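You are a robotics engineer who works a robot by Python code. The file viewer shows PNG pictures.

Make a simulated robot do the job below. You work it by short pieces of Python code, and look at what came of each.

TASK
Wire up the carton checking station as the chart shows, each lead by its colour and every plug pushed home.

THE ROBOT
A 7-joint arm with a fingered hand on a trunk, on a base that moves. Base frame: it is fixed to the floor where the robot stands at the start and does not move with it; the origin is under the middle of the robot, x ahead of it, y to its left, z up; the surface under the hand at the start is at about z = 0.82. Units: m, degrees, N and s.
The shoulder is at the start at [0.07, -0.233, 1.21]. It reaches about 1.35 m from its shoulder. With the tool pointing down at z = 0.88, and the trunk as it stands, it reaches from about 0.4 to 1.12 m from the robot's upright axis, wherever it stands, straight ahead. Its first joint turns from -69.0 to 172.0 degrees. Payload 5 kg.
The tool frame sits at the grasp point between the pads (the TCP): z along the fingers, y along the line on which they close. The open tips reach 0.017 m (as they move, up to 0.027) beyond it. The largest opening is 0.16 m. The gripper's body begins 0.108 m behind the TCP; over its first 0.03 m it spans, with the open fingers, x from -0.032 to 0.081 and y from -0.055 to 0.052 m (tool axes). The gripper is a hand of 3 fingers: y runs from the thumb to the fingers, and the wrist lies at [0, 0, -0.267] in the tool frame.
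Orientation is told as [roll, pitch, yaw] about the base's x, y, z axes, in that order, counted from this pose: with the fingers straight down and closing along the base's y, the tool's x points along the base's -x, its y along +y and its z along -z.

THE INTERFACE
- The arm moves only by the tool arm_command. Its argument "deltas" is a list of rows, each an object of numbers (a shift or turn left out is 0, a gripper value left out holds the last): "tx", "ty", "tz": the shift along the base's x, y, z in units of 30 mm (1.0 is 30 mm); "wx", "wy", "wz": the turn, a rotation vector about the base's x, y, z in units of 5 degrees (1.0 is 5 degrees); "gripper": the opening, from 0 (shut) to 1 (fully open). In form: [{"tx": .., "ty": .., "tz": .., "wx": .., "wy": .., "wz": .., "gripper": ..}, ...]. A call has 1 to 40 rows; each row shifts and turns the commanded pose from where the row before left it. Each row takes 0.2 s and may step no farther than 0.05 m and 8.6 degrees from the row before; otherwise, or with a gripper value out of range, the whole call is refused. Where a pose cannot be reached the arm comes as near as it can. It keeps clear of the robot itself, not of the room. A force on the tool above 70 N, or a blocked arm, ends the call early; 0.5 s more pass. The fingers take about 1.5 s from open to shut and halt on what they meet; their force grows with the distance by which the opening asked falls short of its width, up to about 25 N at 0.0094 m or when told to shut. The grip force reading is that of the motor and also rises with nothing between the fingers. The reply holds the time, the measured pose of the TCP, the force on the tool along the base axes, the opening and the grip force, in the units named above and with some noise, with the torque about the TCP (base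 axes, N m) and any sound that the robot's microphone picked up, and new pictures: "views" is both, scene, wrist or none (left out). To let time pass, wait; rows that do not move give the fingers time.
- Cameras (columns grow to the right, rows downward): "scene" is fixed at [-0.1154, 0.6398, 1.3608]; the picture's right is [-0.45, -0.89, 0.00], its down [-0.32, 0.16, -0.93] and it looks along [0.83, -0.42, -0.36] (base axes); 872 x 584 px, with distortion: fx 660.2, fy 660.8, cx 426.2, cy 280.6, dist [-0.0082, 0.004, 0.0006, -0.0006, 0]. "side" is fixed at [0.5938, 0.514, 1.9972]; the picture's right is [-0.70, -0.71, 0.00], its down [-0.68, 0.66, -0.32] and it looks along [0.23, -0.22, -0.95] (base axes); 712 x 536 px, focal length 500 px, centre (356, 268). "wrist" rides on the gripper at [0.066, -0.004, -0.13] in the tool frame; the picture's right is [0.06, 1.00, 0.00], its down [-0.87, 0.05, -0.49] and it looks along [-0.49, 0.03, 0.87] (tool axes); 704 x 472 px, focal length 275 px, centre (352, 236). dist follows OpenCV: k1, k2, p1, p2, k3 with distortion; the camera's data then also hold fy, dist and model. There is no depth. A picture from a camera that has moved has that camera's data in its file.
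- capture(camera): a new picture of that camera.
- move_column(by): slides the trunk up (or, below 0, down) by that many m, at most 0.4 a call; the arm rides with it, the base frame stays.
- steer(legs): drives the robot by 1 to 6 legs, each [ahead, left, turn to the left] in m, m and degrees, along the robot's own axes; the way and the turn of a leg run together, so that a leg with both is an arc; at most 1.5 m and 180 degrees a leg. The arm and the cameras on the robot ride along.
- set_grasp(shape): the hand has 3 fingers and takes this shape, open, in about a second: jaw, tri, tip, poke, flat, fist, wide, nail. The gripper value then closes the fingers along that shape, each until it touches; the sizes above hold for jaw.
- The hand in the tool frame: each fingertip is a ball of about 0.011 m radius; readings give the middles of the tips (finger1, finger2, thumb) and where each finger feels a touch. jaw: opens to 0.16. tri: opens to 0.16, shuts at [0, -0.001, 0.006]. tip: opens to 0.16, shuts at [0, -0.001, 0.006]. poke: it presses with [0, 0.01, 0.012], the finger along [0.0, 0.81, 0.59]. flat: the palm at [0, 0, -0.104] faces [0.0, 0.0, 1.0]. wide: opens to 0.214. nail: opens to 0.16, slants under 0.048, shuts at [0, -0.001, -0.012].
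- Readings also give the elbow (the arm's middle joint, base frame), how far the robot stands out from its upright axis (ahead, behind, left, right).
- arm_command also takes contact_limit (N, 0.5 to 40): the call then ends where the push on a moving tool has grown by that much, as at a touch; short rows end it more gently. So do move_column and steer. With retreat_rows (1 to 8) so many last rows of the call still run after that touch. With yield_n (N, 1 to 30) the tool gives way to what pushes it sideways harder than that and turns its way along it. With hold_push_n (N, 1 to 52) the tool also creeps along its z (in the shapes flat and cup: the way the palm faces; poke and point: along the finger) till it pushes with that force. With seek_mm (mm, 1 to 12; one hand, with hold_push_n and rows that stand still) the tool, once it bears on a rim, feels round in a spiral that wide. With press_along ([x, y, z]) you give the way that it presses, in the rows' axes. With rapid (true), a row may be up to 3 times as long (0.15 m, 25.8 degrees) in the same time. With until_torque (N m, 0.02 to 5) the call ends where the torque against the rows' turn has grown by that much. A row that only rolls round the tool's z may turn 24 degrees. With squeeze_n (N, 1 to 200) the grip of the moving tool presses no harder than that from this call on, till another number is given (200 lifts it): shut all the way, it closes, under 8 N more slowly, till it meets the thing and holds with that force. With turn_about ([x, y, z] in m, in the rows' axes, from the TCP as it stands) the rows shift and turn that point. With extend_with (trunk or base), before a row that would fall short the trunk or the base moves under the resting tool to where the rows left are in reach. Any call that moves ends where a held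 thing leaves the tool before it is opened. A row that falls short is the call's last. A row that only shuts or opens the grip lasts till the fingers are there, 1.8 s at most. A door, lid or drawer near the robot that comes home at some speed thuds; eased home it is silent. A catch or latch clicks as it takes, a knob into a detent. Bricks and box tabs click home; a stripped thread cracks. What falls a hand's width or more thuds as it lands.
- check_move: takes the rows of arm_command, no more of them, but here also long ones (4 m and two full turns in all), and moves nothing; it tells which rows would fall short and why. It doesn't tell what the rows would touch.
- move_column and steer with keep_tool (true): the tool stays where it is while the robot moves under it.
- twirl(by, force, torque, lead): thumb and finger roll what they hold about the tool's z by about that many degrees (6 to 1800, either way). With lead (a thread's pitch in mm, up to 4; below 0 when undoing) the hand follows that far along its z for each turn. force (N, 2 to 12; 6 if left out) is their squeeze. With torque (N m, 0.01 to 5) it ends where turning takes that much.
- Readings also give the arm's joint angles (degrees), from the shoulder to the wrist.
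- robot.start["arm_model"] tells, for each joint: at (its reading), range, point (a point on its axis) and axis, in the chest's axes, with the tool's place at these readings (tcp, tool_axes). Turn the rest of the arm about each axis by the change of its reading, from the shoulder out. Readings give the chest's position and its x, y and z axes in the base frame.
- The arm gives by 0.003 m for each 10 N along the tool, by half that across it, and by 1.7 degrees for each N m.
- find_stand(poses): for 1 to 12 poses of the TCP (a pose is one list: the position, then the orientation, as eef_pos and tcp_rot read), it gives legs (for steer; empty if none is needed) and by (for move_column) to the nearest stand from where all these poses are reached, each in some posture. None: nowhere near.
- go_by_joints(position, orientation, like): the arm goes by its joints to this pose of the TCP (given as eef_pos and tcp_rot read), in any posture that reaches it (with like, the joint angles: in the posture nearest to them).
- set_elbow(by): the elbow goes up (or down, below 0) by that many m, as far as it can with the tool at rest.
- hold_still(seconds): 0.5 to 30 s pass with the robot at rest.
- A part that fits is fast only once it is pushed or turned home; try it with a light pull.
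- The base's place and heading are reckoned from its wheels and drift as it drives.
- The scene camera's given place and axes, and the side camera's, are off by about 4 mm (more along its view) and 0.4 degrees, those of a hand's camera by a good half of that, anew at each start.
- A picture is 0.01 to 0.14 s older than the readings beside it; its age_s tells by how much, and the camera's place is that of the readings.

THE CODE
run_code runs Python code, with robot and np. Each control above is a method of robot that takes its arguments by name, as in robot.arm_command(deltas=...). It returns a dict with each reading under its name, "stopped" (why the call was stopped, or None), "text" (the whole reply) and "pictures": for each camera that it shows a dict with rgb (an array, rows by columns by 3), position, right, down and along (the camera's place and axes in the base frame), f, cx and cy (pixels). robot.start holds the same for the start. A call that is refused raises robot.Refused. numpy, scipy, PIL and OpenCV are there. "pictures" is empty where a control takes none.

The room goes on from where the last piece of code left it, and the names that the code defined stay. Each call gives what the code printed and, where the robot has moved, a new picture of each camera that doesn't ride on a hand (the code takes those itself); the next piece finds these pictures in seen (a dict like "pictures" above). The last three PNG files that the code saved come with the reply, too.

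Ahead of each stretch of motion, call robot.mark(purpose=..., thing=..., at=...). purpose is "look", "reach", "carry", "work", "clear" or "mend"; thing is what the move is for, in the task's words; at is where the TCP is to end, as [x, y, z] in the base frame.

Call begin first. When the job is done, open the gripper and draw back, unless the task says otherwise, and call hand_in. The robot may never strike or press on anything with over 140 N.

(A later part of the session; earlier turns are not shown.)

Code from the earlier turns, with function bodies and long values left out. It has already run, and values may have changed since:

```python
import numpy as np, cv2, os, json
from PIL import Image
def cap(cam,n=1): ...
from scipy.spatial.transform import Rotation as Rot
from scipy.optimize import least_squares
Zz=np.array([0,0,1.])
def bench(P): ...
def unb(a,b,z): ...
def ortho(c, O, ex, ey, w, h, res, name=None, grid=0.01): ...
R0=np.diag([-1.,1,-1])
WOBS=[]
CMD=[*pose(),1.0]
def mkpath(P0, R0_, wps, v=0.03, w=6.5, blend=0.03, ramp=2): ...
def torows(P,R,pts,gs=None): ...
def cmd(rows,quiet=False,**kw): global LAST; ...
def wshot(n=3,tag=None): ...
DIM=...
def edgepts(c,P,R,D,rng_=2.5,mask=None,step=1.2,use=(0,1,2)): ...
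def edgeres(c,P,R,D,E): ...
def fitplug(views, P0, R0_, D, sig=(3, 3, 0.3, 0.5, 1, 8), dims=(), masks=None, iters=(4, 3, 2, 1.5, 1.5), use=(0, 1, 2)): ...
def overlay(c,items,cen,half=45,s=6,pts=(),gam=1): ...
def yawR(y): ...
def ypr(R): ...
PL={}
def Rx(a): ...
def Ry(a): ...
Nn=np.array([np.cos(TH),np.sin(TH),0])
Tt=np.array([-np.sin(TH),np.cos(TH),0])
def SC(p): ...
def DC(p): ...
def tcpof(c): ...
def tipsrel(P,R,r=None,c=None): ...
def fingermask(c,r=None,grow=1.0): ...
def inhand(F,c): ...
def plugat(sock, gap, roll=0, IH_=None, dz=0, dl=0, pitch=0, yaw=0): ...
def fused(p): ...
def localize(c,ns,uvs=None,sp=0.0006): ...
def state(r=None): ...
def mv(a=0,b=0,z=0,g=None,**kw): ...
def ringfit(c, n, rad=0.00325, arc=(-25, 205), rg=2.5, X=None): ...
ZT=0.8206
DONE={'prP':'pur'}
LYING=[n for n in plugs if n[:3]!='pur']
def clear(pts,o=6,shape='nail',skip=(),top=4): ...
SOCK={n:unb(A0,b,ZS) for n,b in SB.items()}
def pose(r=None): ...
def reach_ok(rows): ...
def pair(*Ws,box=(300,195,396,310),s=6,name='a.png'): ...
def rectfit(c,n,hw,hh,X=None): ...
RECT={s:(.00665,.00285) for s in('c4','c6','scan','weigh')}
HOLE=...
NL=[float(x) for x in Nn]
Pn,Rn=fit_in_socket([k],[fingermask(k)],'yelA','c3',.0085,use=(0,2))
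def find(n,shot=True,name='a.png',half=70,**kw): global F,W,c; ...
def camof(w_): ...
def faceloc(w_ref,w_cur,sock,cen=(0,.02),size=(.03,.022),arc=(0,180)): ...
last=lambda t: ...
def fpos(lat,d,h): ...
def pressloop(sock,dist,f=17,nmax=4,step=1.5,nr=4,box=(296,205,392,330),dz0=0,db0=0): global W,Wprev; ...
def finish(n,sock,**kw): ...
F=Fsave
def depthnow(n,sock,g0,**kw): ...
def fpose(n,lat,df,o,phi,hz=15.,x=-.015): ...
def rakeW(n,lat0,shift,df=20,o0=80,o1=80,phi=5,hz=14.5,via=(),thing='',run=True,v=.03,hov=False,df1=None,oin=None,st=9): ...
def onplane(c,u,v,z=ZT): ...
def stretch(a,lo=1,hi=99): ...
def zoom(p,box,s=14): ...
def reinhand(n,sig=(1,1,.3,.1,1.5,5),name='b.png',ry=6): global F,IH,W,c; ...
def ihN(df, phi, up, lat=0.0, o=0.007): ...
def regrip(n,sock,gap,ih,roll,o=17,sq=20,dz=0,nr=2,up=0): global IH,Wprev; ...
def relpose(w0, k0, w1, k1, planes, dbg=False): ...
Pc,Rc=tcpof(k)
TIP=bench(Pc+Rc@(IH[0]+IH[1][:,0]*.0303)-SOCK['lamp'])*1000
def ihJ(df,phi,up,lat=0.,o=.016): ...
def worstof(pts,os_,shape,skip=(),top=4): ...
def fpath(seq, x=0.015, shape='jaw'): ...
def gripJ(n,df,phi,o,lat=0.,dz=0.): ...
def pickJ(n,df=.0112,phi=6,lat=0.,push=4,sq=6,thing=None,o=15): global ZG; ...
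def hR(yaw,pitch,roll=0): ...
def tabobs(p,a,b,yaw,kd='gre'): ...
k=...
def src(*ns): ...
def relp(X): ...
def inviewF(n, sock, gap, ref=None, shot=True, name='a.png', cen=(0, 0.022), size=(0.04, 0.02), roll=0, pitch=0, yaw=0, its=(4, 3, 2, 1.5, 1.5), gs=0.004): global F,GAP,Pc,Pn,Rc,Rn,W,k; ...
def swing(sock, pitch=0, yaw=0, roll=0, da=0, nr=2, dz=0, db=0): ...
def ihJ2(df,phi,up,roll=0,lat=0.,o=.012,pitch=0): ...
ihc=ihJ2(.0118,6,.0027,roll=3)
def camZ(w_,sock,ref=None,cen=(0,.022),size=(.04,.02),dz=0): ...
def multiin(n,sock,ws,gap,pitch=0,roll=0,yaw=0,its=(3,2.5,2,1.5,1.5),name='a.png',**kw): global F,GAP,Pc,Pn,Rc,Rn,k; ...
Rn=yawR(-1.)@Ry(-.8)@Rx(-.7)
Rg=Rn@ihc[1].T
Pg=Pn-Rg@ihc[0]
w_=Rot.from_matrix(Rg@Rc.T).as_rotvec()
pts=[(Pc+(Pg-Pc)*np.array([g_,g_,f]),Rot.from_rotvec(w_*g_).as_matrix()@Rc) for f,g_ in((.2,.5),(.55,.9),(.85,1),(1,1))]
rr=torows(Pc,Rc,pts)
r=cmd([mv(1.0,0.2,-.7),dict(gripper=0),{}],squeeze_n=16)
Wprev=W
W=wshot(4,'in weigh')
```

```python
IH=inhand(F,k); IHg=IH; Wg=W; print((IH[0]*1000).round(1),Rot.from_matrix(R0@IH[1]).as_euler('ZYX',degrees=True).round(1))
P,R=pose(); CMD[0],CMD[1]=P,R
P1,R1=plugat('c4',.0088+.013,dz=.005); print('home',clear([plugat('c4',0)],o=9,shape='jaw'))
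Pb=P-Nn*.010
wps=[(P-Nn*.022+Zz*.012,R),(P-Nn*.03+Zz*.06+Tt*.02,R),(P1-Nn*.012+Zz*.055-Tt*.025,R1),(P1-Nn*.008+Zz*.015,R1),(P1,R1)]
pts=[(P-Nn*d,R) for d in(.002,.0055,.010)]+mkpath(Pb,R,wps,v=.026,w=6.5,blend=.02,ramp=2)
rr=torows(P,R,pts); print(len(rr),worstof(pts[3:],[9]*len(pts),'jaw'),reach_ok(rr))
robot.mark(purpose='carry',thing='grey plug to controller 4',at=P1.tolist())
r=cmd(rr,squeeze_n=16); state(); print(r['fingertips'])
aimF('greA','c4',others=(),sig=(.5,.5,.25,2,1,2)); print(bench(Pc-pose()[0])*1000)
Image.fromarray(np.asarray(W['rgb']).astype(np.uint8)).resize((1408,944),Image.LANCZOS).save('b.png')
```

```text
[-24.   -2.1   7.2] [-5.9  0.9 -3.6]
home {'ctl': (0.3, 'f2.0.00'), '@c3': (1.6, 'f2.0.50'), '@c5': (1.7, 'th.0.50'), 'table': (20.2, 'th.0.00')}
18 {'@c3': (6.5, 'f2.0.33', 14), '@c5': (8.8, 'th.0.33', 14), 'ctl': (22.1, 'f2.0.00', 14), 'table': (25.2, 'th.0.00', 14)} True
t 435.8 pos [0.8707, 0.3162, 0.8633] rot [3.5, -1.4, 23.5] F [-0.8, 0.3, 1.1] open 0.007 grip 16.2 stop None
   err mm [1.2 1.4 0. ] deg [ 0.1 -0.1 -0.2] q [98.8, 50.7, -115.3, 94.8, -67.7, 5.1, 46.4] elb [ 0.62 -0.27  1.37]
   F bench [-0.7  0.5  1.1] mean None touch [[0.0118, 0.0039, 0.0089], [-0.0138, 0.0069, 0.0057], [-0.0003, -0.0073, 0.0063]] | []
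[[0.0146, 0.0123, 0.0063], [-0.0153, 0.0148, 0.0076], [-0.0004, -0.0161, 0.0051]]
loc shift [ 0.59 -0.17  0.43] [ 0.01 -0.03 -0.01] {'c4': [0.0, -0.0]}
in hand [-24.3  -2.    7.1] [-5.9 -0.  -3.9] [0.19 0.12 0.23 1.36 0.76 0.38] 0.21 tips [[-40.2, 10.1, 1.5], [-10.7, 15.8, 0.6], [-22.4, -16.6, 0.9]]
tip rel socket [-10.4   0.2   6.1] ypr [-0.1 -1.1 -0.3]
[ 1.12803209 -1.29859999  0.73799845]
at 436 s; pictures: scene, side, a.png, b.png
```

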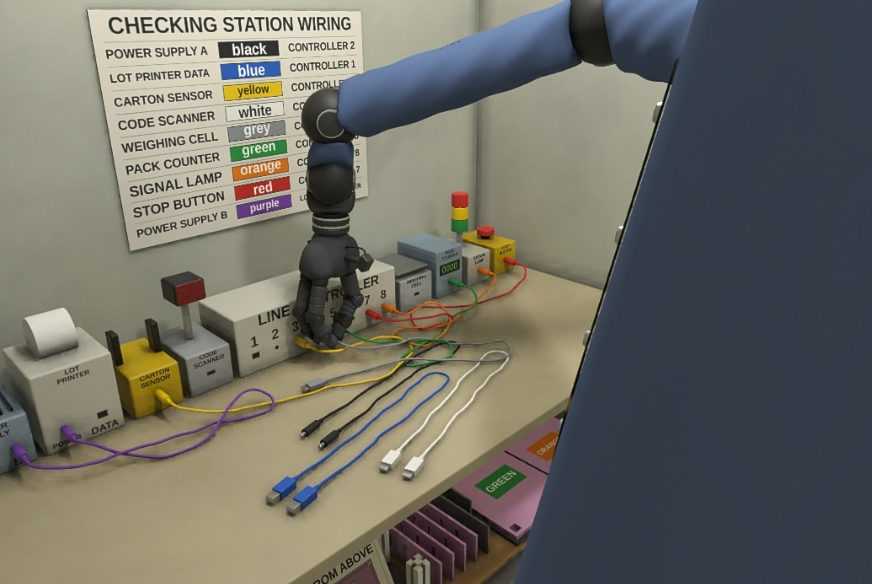

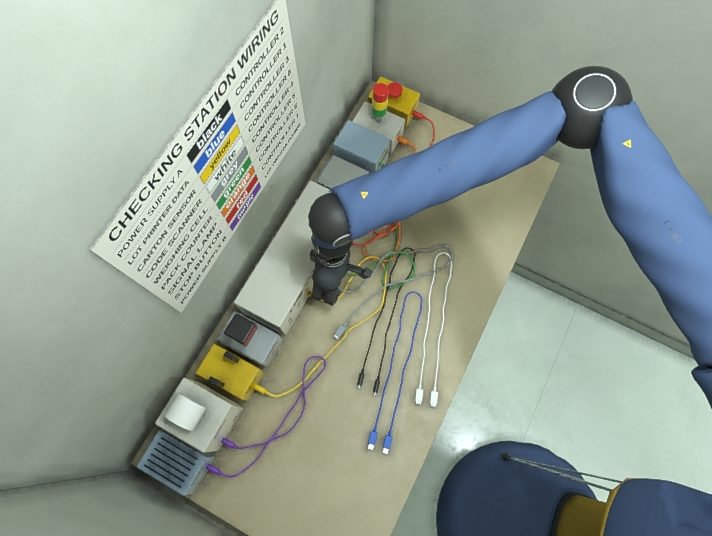

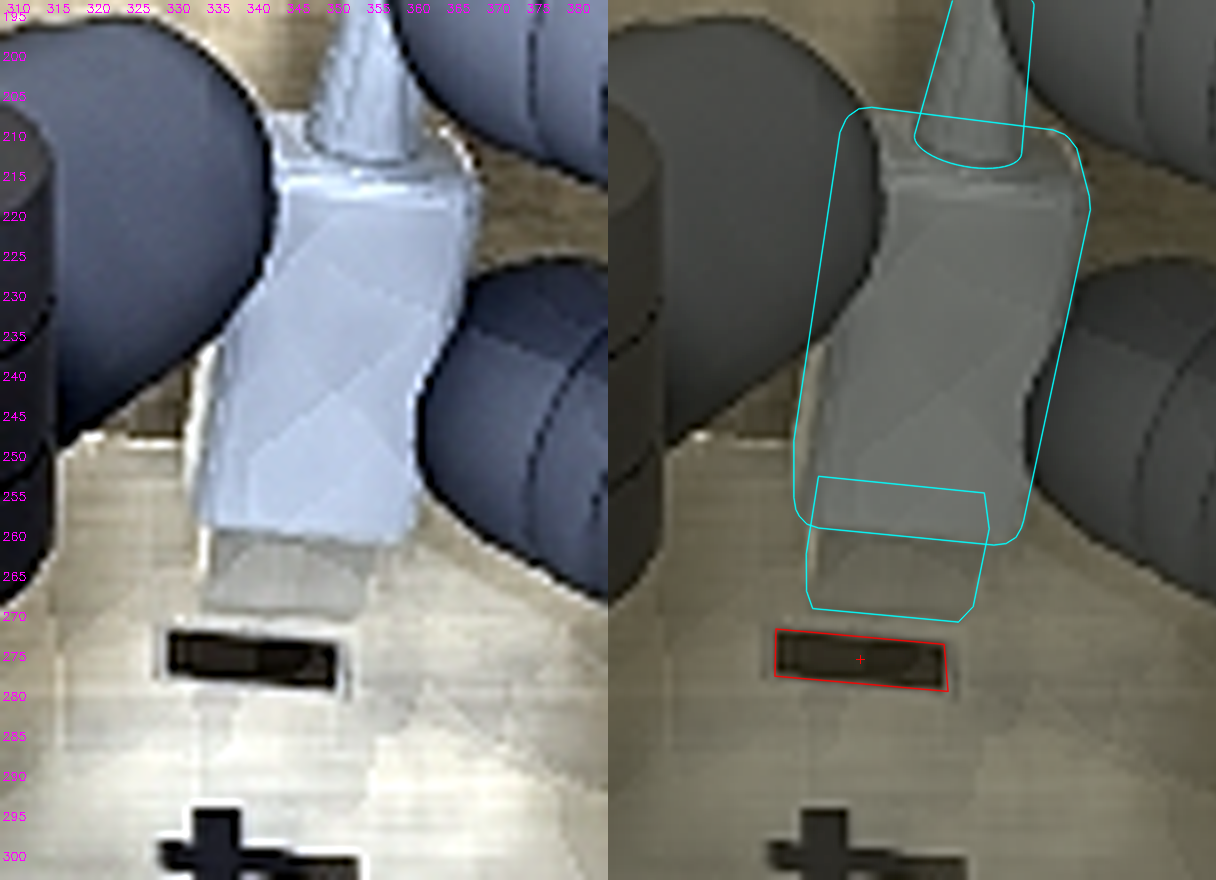

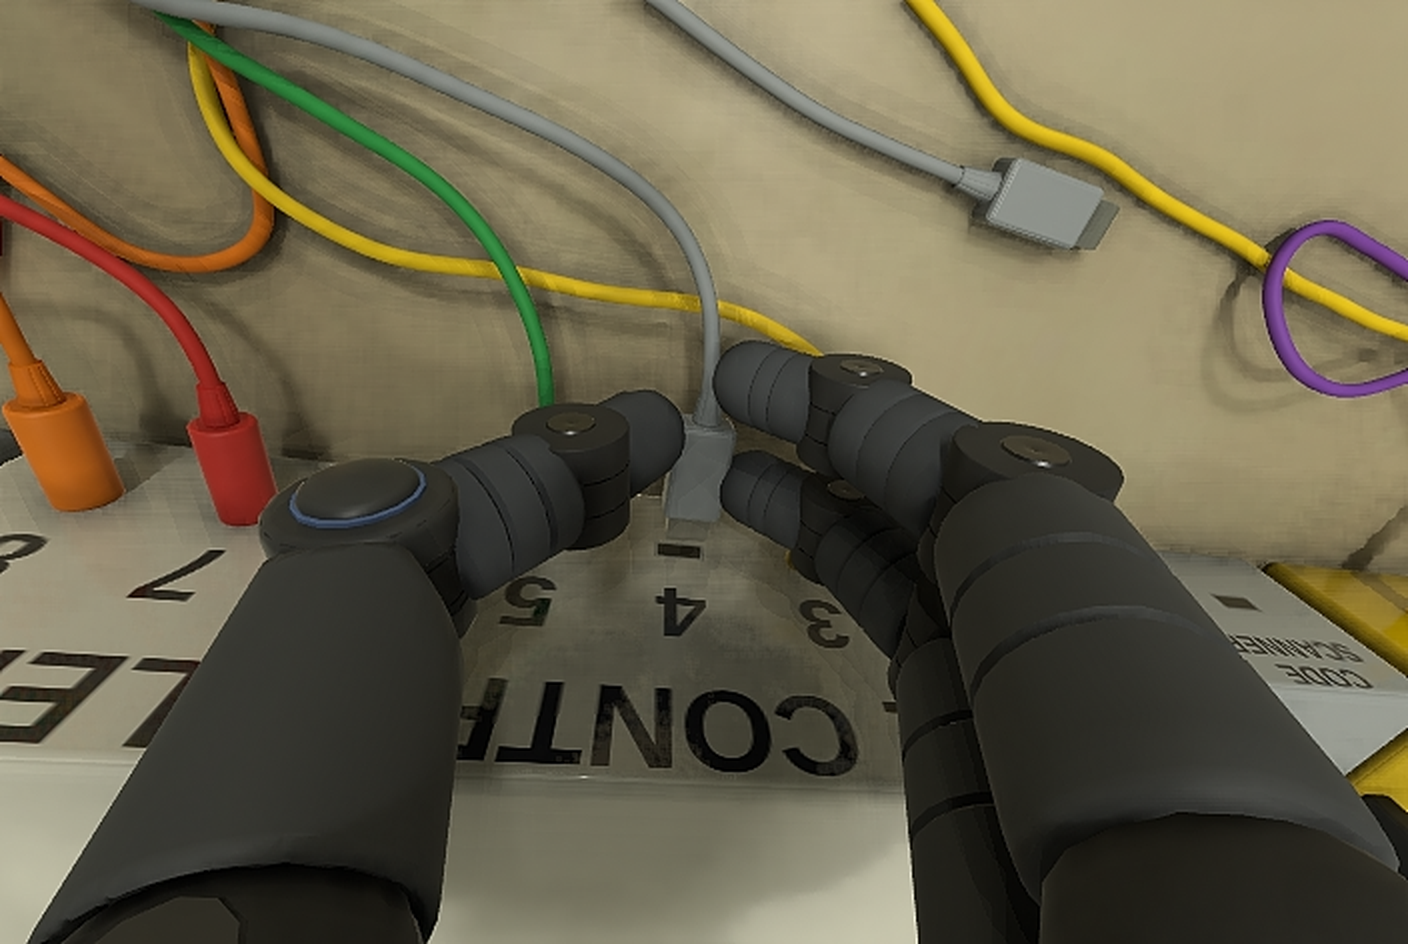

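```python
def aimF(n,sock,others=(),sig=(.5,.5,.2,2,1,2),shot=True,use=(0,1,2),name='a.png',zk=True,uv=None):
    global W,k,IH,F,Pc,Rc,TIP
    if shot: W=wshot(5,'aim '+sock)
    D=DIM[n[:3]]; k=camof(W)
    def fnd(s): return rectfit(k,s,*RECT[s]) if s in RECT else ringfit(k,s,rad=HOLE[s],arc=(0,350))
    if uv=='face': k,_=faceloc(last('aim '+sock) if not shot else [w_ for w_ in WOBS if w_['tag']=='aim '+sock][0],W,sock,cen=(0,.022),size=(.04,.02)); W['tag']='near '+sock
    else: k=localize(k,[sock]+list(others),{s:fnd(s) for s in [sock]+list(others)})
    if zk: u=SOCK[sock]-k.p; e=pose()[0][2]-tcpof(k)[0][2]; k.p=k.p+u*e/u[2]
    Pc,Rc=tcpof(k)
    F=fitplug([k],Pc+Rc@IH[0],Rc@IH[1],D,sig=sig,masks=[fingermask(k)],use=use,iters=(3,2,1.5,1.5,1.2)); IH=inhand(F,k)
    print('in hand',(IH[0]*1000).round(1),Rot.from_matrix(R0@IH[1]).as_euler('ZYX',degrees=True).round(1),round(F['med'],2),'tips',tipsrel(F['P'],F['R'],c=k).tolist())
    TIP=bench(F['P']+F['R'][:,0]*D['pl']-SOCK[sock])*1000; print('tip rel socket',TIP.round(1),'ypr',ypr(F['R']).round(1),'cam-arm',(bench(Pc-pose()[0])*1000).round(1))
    showF(n,sock,name)
IH=IHg; aimF('greA','c4',shot=False)
robot.mark(purpose='work',thing='grey plug into controller 4',at=plugat('c4',0)[0].tolist())
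r=cmd(nudgeF('greA','c4',.0025,nrows=2)); state()
aimF('greA','c4',uv='face')
```

```text
loc shift [ 0.59 -0.17  0.43] [ 0.01 -0.03 -0.01] {'c4': [0.0, -0.0]}
in hand [-24.3  -2.    7.1] [-6.  -0.  -3.9] 0.21 tips [[-40.2, 10.1, 1.5], [-10.7, 15.8, 0.6], [-22.4, -16.6, 0.9]]
tip rel socket [-9.8  0.3  5.3] ypr [-0.2 -1.1 -0.3] cam-arm [ 1.7 -1.2  0. ]
t 436.6 pos [0.8768, 0.3177, 0.8587] rot [3.8, -0.1, 23.5] F [0.6, -0.1, 0.6] open 0.007 grip 16.2 stop None
   err mm [-2.9  1.2  0.1] deg [-0.2  0.2 -0.2] q [98.2, 49.7, -115.2, 92.4, -68.1, 6.8, 45.2] elb [ 0.63 -0.26  1.36]
   F bench [ 0.5 -0.3  0.6] mean None touch [[0.0119, 0.0031, 0.0089], [-0.0147, 0.006, 0.0066], [-0.0012, -0.0075, 0.0068]] | []
in hand [-24.4  -1.9   7.1] [-5.7 -0.8 -4.6] 0.4 tips [[-40.2, 10.1, 2.2], [-10.7, 15.7, 0.9], [-22.5, -16.6, 1.0]]
tip rel socket [-2.9 -0.1  0.1] ypr [-0.  -0.5 -0.8] cam-arm [ 2.4 -1.3  0. ]
at 437 s; pictures: scene, side, a.png
```

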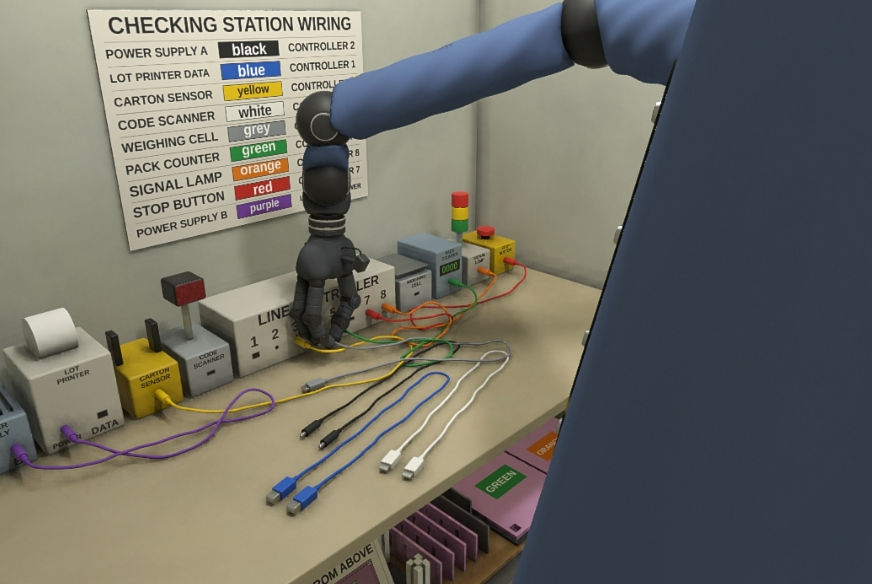

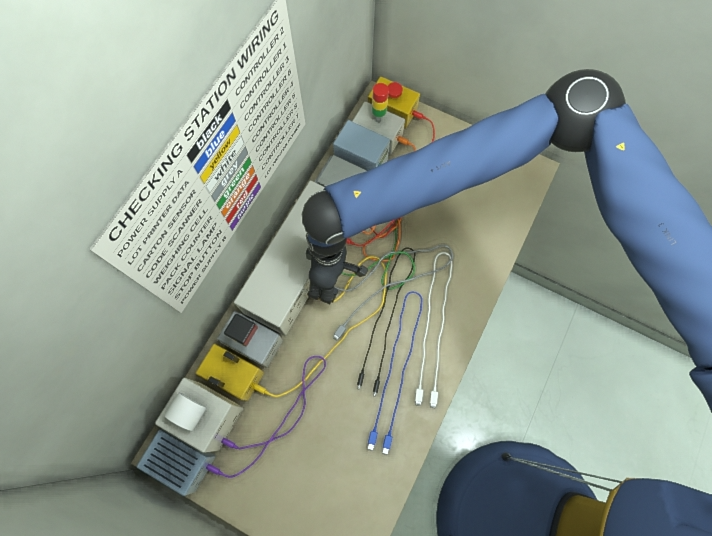

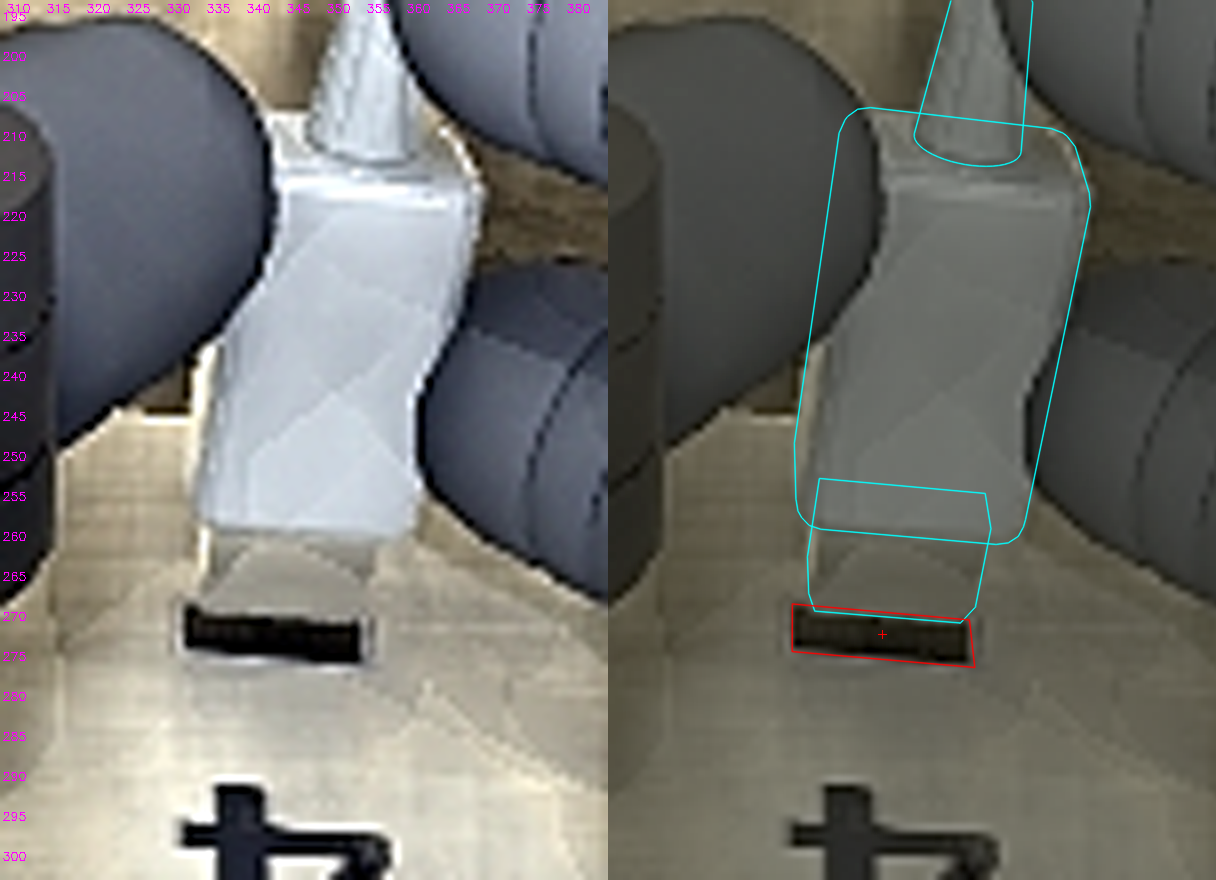

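```python
Ps=pose()[0]; CMD[0],CMD[1]=pose(); Wprev=W
r=cmd([mv(1.3)]*6,contact_limit=3.5,squeeze_n=22); state(); print('moved',(bench(pose()[0]-Ps)*1000).round(1))
W=wshot(4,'in c4'); multiin('greA','c4',[W],max(.003,.0088+.0029-(pose()[0]-Ps)@Nn),its=(2.5,2,1.5,1.5))
Image.fromarray(np.hstack([zoom(p,(315,185,385,295),8) for p in(Wprev,W)])).save('b.png')
```

```text
t 438.3 pos [0.8803, 0.3182, 0.8594] rot [3.7, -0.2, 23.6] F [-0.2, -0.8, -1.3] open 0.0071 grip 22.2 stop stopped in row 6: the force on the tool changed by as much as was asked; the commanded pose now lies on the row's line, as far along as the tool got
   err mm [-4.3 -0.6  0.7] deg [-0.1 -0.1  0.1] q [98.2, 49.5, -115.1, 91.7, -68.2, 6.9, 44.8] elb [ 0.63 -0.25  1.36]
   F bench [-0.4 -0.7 -1.3] mean None touch [[0.012, 0.0048, 0.0094], [-0.0139, 0.0078, 0.0048], [-0.001, -0.0069, 0.007]] | []
moved [ 3.5 -0.6  0.7]
gap 7.5(0.7) yaw 1.5(0.7) pitch -0.7(3.5) roll 0.5(1.6) off 0.3 0.1 cam-arm [[2.7, -1.6, 0.0]]
   balls [[-40.4, 10.1, 2.8], [-10.8, 14.9, 1.4], [-24.0, -17.6, 3.8]] touch [[-37.3, 3.0, -0.7], [-11.6, 7.6, 3.8], [-23.4, -7.8, 0.9]]
at 438 s; pictures: scene, side, a.png, b.png
```

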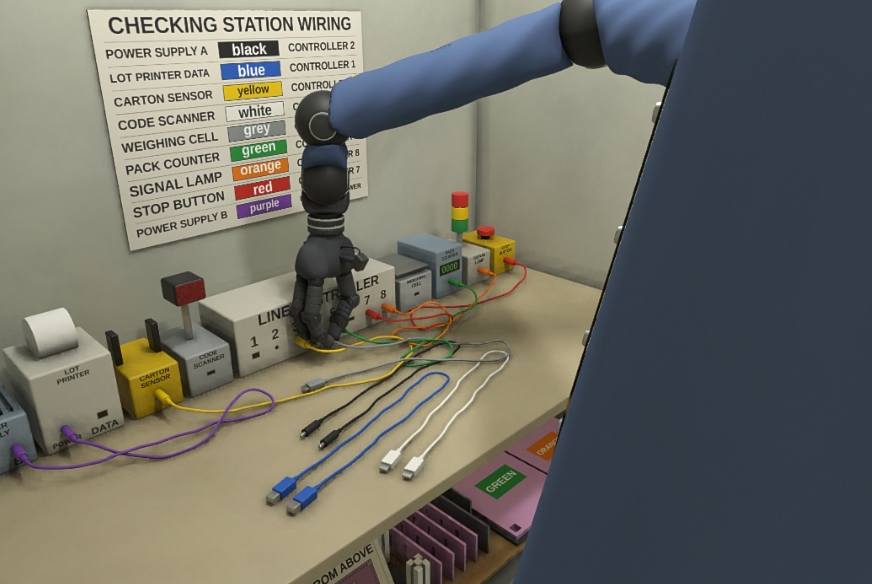

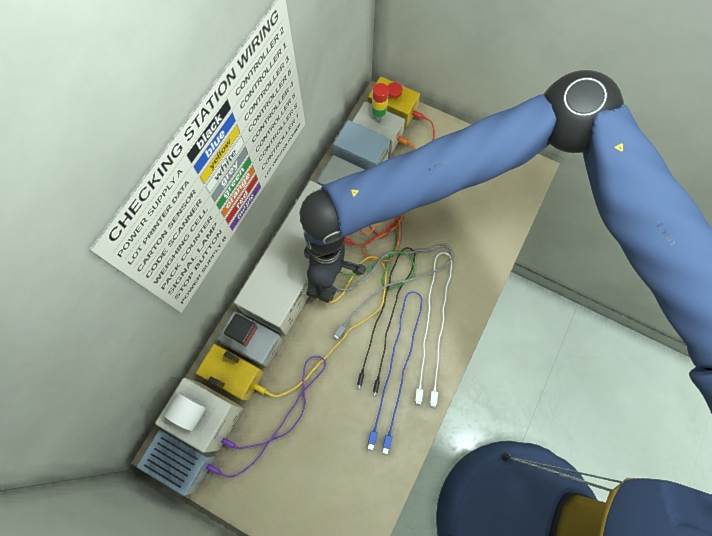

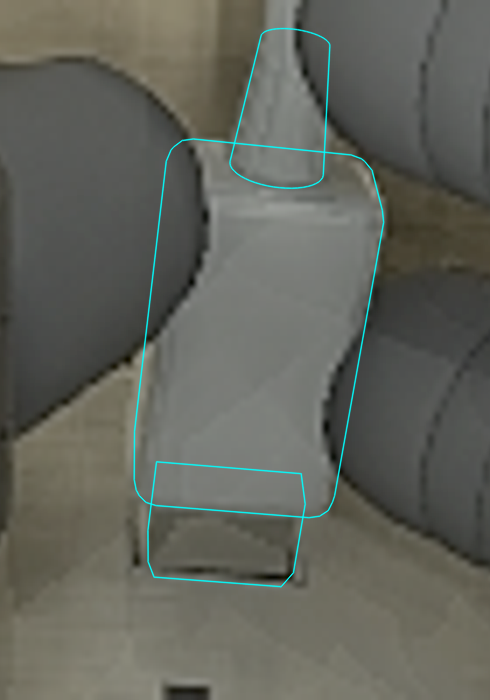

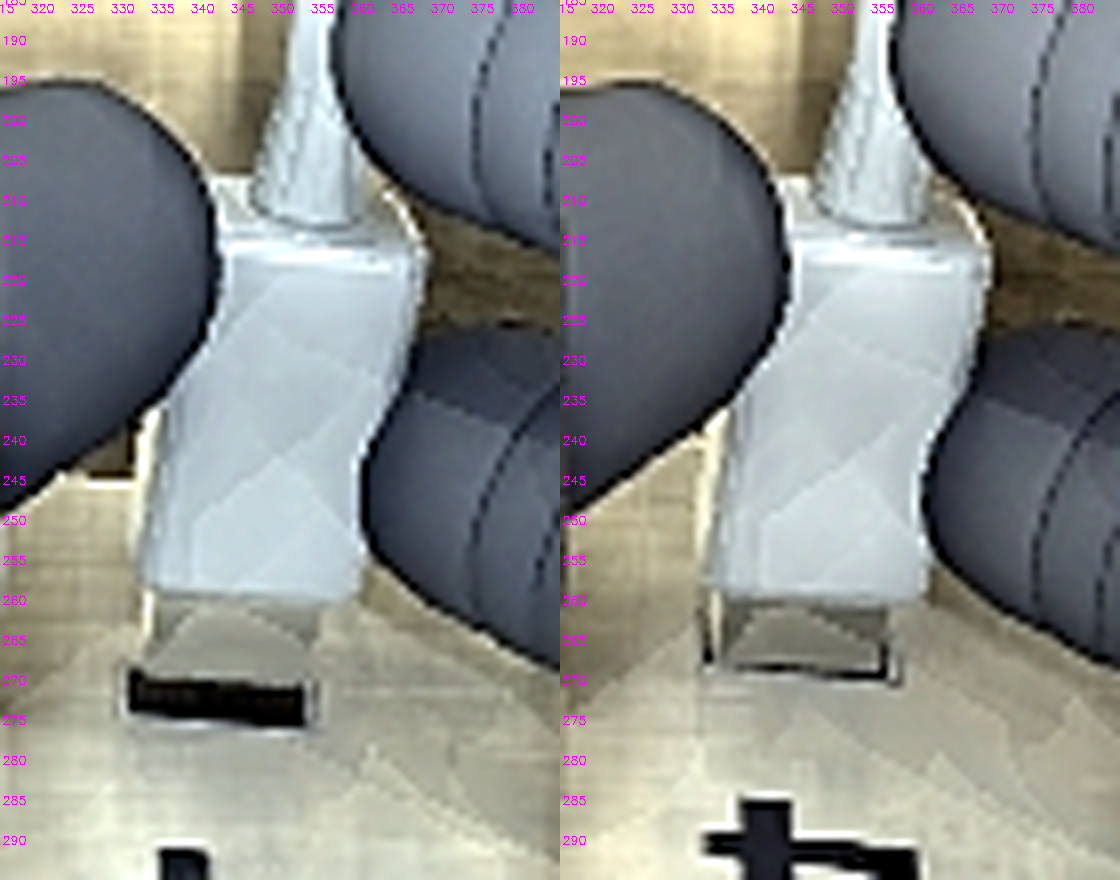

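```python
snap=pressloop('c4',7.5,f=15,nmax=2,nr=5,dz0=-.8,box=(310,185,390,300))
try: multiin('greA','c4',[W],.001 if snap else .005,its=(2.5,2,1.5,1.5),name='b.png')
except Exception as e: print(e)
```

```text
0 moved [ 3.6 -1.4  0.3] F [-16.7  -0.6   1.7] 0.0076 22.0 None 
1 moved [ 5.4 -0.5  0.6] F [-13.1  -1.3   2. ] 0.0076 21.9 None 
   F bench [-13.1  -1.3   2. ] mean [-14.36, -5.62, 2.09] touch [[0.0125, 0.0037, 0.0093], [-0.0152, 0.008, 0.0062], [-0.0008, -0.0075, 0.0055]] | []
gap 3.1(0.5) yaw 2.4(0.6) pitch -2.0(3.6) roll 1.1(1.4) off 0.5 0.1 cam-arm [[2.0, -1.5, 0.0]]
   balls [[-39.9, 10.2, 4.3], [-10.3, 14.5, 1.9], [-23.9, -17.8, 5.0]] touch [[-37.5, 1.8, 0.8], [-10.0, 7.6, 3.0], [-23.4, -8.7, 3.5]]
at 441 s; pictures: scene, side, a.png, b.png
```

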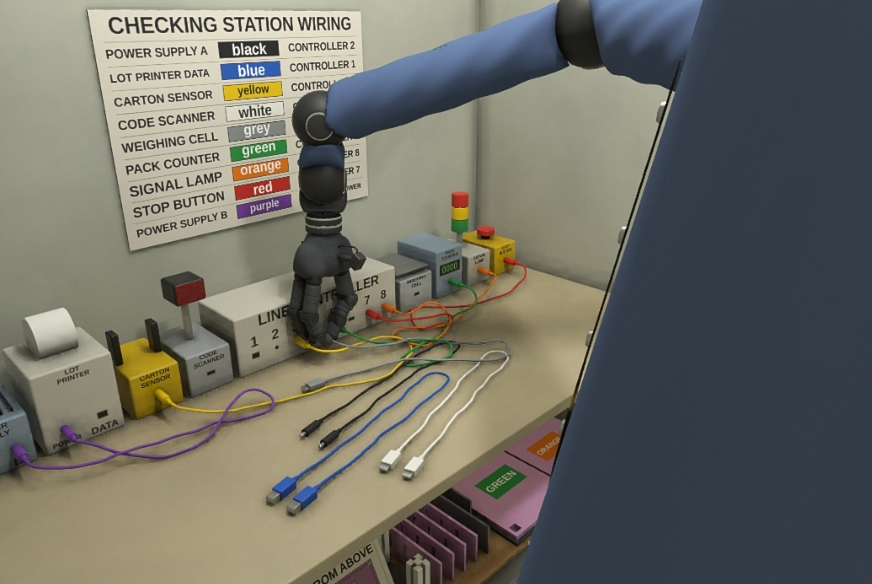

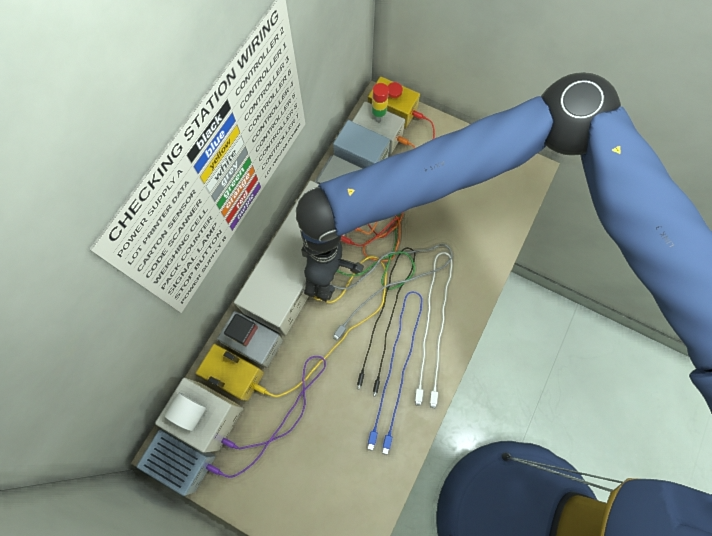

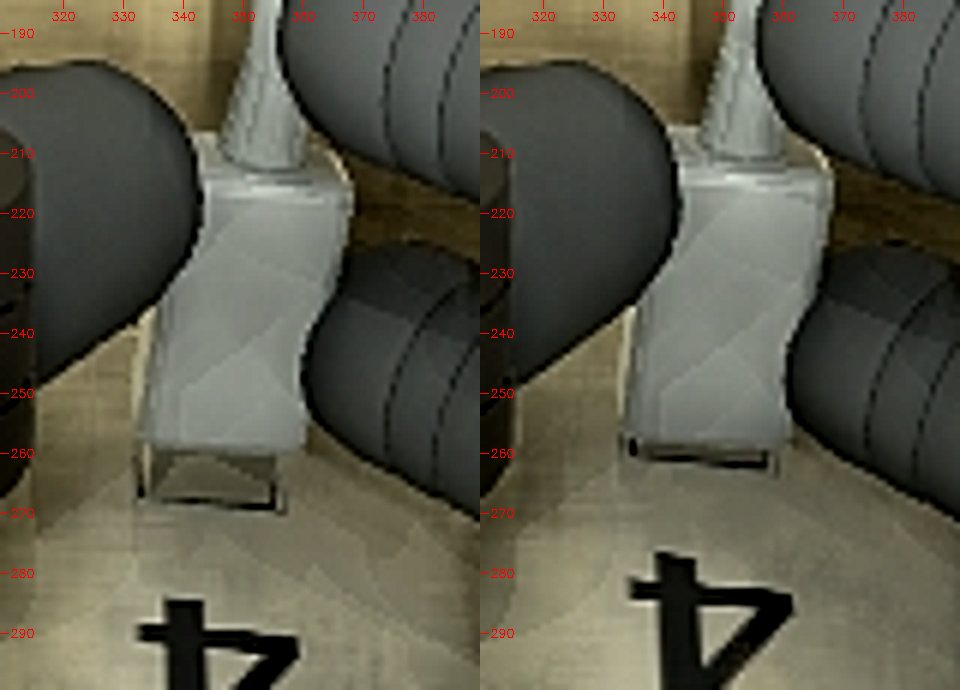

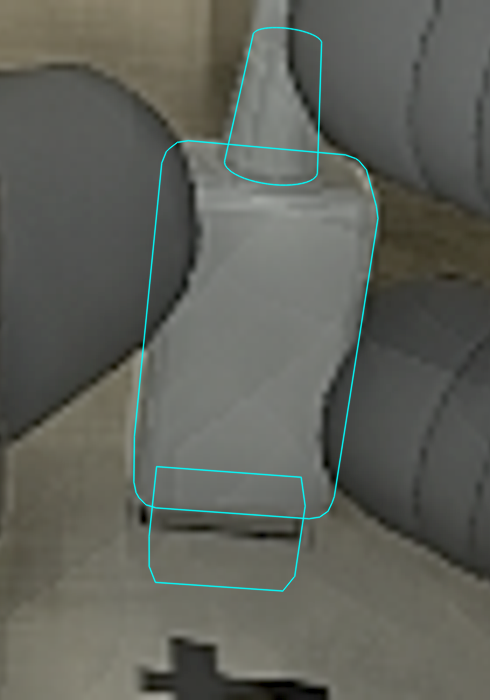

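```python
snap=pressloop('c4',3.1,f=19,nmax=2,nr=3,db0=.3,box=(310,185,390,300))
try: multiin('greA','c4',[W],.0003 if snap else .002,its=(2.5,2,1.5,1.5),name='b.png')
except Exception as e: print(e)
```

```text
0 moved [ 3.7  1.1 -0.3] F [-16.1   0.1   1.3] 0.0076 21.8 None SNAP
   F bench [-16.1   0.1   1.3] mean [-14.61, -4.28, 0.44] touch [[0.014, 0.0042, 0.009], [-0.0137, 0.0082, 0.0065], [-0.0016, -0.0069, 0.0049]] | ['heard: snap']
gap 1.0(0.4) yaw 2.7(0.5) pitch 2.3(2.9) roll 0.5(1.5) off 0.6 -0.0 cam-arm [[1.7, -2.1, 0.0]]
   balls [[-38.7, 10.5, 1.2], [-8.9, 14.7, 1.0], [-22.9, -17.5, 2.9]] touch [[-37.6, 2.6, -1.9], [-10.2, 7.9, 1.7], [-21.5, -7.9, 2.1]]
at 442 s; pictures: scene, side, a.png, b.png
```

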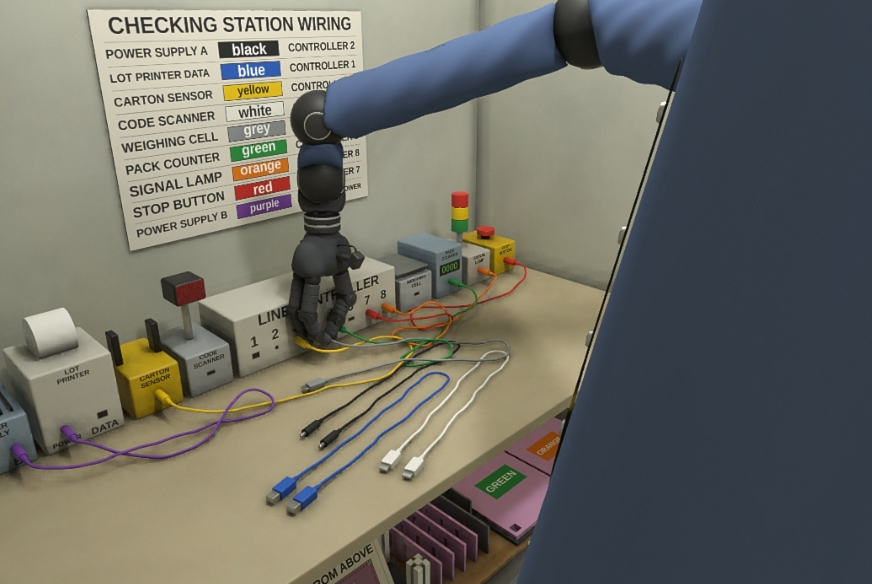

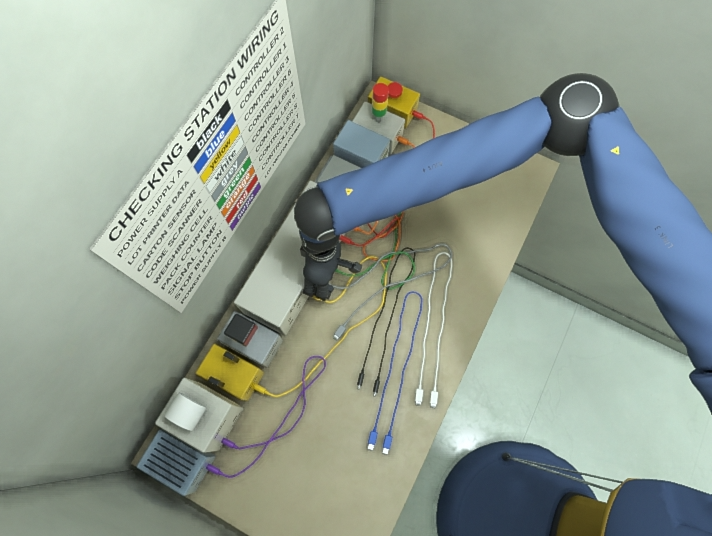

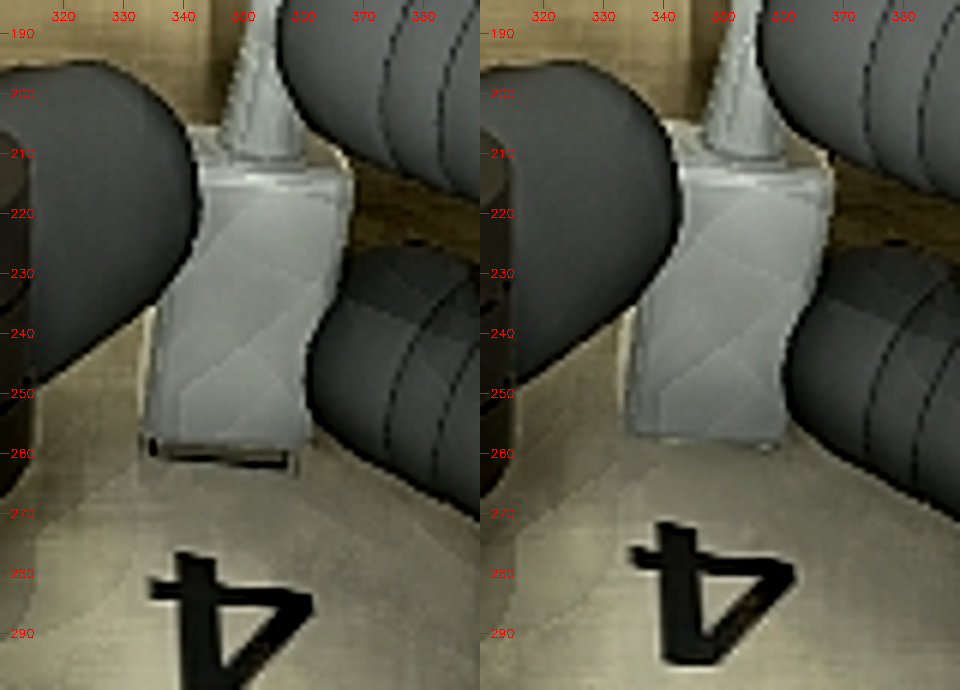

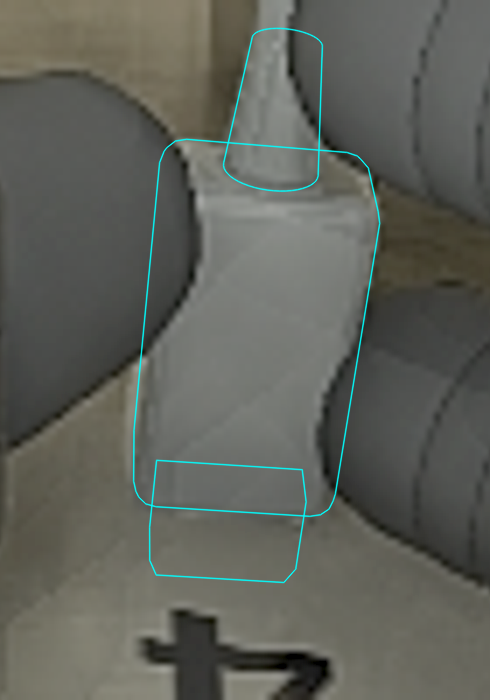

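```python
Ps=pose()[0]; CMD[0],CMD[1]=pose(); Wprev=W
r=cmd([mv(1.2),{},{}],hold_push_n=20,press_along=NL); state(); print('moved',(bench(pose()[0]-Ps)*1000).round(1))
W=wshot(5,'c4 press'); pair(Wprev,W,box=(320,200,380,300),s=9)
def reg(w0,w1,box):
    x0,y0,x1,y1=box; g=lambda w_:cv2.resize(w_['rgb'].astype(np.float32).mean(2)[y0-6:y1+6,x0-6:x1+6],None,fx=10,fy=10,interpolation=cv2.INTER_CUBIC)
    A_,B_=g(w0),g(w1); m=cv2.matchTemplate(B_,A_[60:-60,60:-60],cv2.TM_CCOEFF_NORMED); y,x=np.unravel_index(m.argmax(),m.shape); return (x-60)/10,(y-60)/10,round(float(m.max()),2)
print('face',reg(Wprev,W,(330,268,368,300)),'plug',reg(Wprev,W,(345,205,368,222)))
```

```text
t 443.0 pos [0.8891, 0.3217, 0.8596] rot [3.7, 0.6, 23.5] F [-19.7, -6.8, 2.5] open 0.0076 grip 22.0 stop None
   err mm [-0.9  0.  -0.1] deg [-0.   0.1 -0. ] q [97.7, 48.3, -114.9, 89.3, -68.6, 8.2, 43.6] elb [ 0.63 -0.25  1.36]
   F bench [-20.8  -0.4   2.5] mean [-20.01, -6.42, 1.84] touch [[0.0137, 0.004, 0.0093], [-0.015, 0.0081, 0.0058], [-0.0013, -0.0073, 0.0056]] | []
moved [ 0.3  0.  -0.1]
face (np.float64(0.0), np.float64(-0.3), 0.97) plug (np.float64(0.1), np.float64(-0.2), 0.95)
at 443 s; pictures: scene, side, a.png
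```

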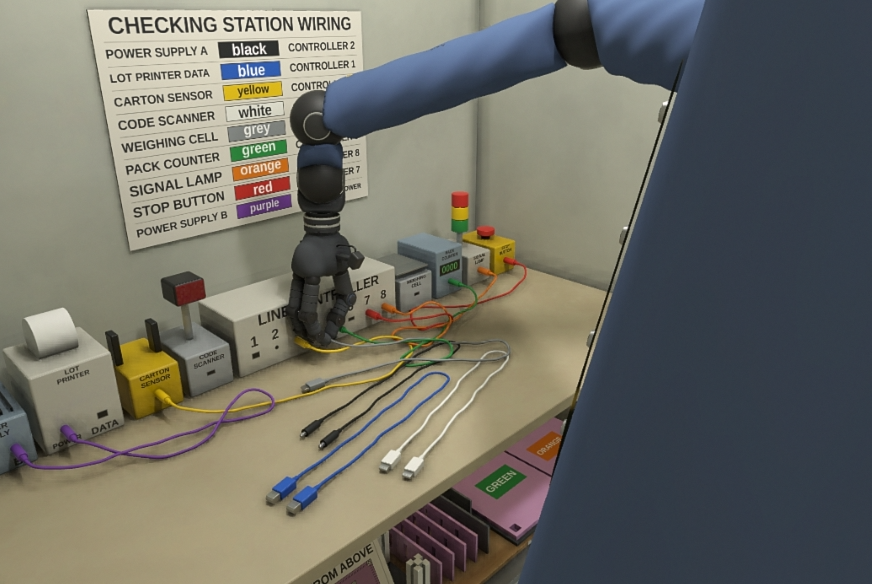

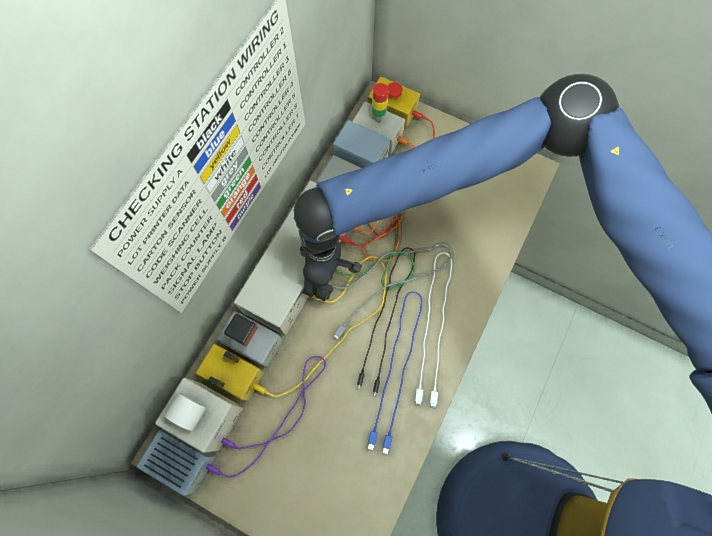

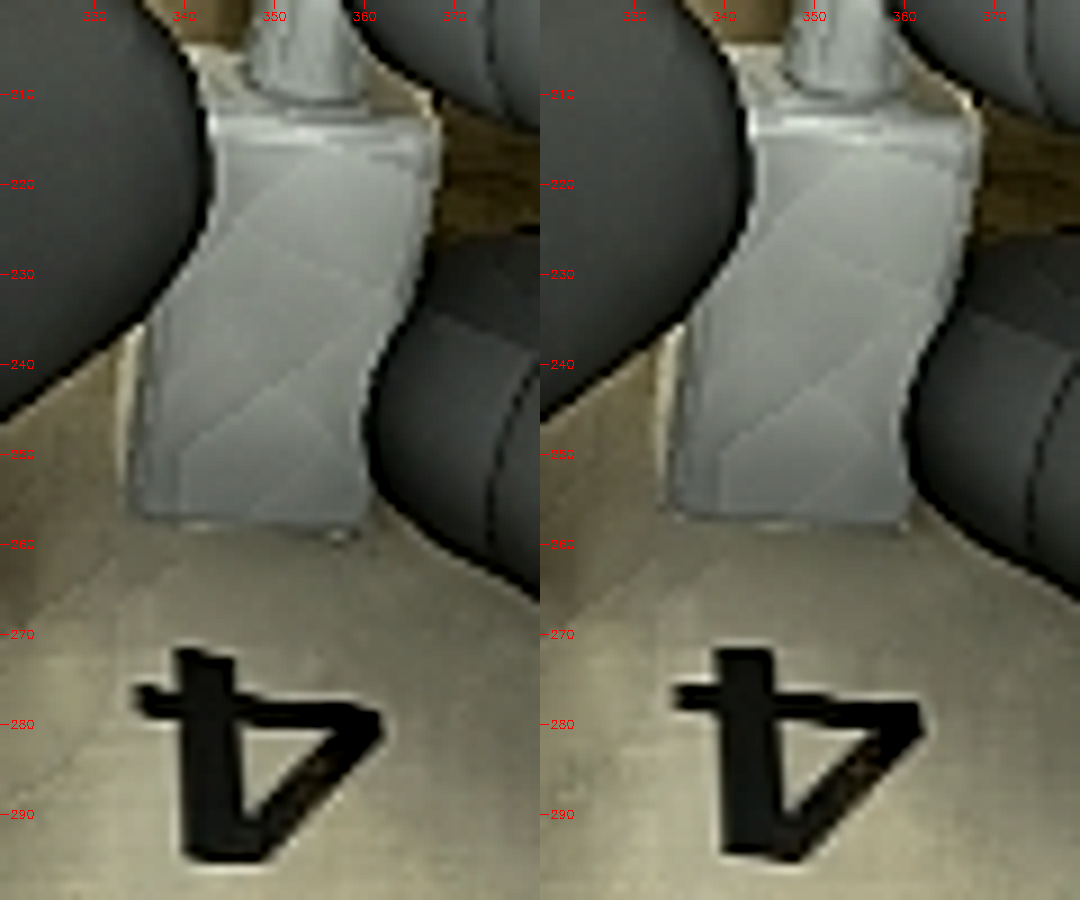

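```python
DONE['c4']='gre'
print(LYING, {n:(bench(PL[n][0]).round(3).tolist(),round(ypr(PL[n][1])[0])) for n in LYING})
def topview(c,a,b,w=.3,h=.2,res=.00025,z=None,name=None):
    # picture: right = -b, down = -a
    im=ortho(c,unb(a,b,z or ZT+.002),-Tt,-Nn,w,h,res,None,grid=0).copy(); ny,nx=im.shape[:2]; st=.02 if w<.45 else .05
    for bb in np.arange(np.ceil((b-w/2)/st),np.floor((b+w/2)/st)+1)*st:
        x=int(nx/2-(bb-b)/res); cv2.line(im,(x,0),(x,8),(255,0,0),1); cv2.putText(im,'%.2f'%bb,(x-14,20),0,.38,(255,0,0),1)
        for aa in np.arange(np.ceil((a-h/2)/st),np.floor((a+h/2)/st)+1)*st: cv2.drawMarker(im,(x,int(ny/2-(aa-a)/res)),(255,0,0),cv2.MARKER_CROSS,5,1)
    for aa in np.arange(np.ceil((a-h/2)/st),np.floor((a+h/2)/st)+1)*st:
        y=int(ny/2-(aa-a)/res); cv2.putText(im,'%.2f'%aa,(2,y+4),0,.38,(255,0,0),1)
    if name: Image.fromarray(im).save(name)
    return im
find('greB',shot=False,name='a.png',half=50,rx=8,ry=8)
topview(fused(W),.85,.09,.3,.16,.00025,name='b.png')
ps=cap('side',4); topview(SC(ps) if False else DC(ps),.76,.08,.9,.5,.0007,name='c.png'); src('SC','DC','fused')
```

```text
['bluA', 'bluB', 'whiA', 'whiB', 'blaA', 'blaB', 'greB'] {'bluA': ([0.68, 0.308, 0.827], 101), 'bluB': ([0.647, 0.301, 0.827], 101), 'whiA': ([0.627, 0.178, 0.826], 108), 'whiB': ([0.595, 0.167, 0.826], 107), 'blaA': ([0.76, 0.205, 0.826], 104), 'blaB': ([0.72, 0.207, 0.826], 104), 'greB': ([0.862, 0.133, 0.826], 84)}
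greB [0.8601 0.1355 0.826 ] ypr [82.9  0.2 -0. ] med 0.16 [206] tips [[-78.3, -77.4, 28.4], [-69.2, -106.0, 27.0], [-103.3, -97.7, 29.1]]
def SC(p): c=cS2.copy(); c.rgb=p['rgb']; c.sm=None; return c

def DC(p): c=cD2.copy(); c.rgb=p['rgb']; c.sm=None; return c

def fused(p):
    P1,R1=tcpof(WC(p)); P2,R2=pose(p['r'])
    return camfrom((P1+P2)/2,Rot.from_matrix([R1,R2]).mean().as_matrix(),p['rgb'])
at 443 s; pictures: a.png, b.png, c.png
```

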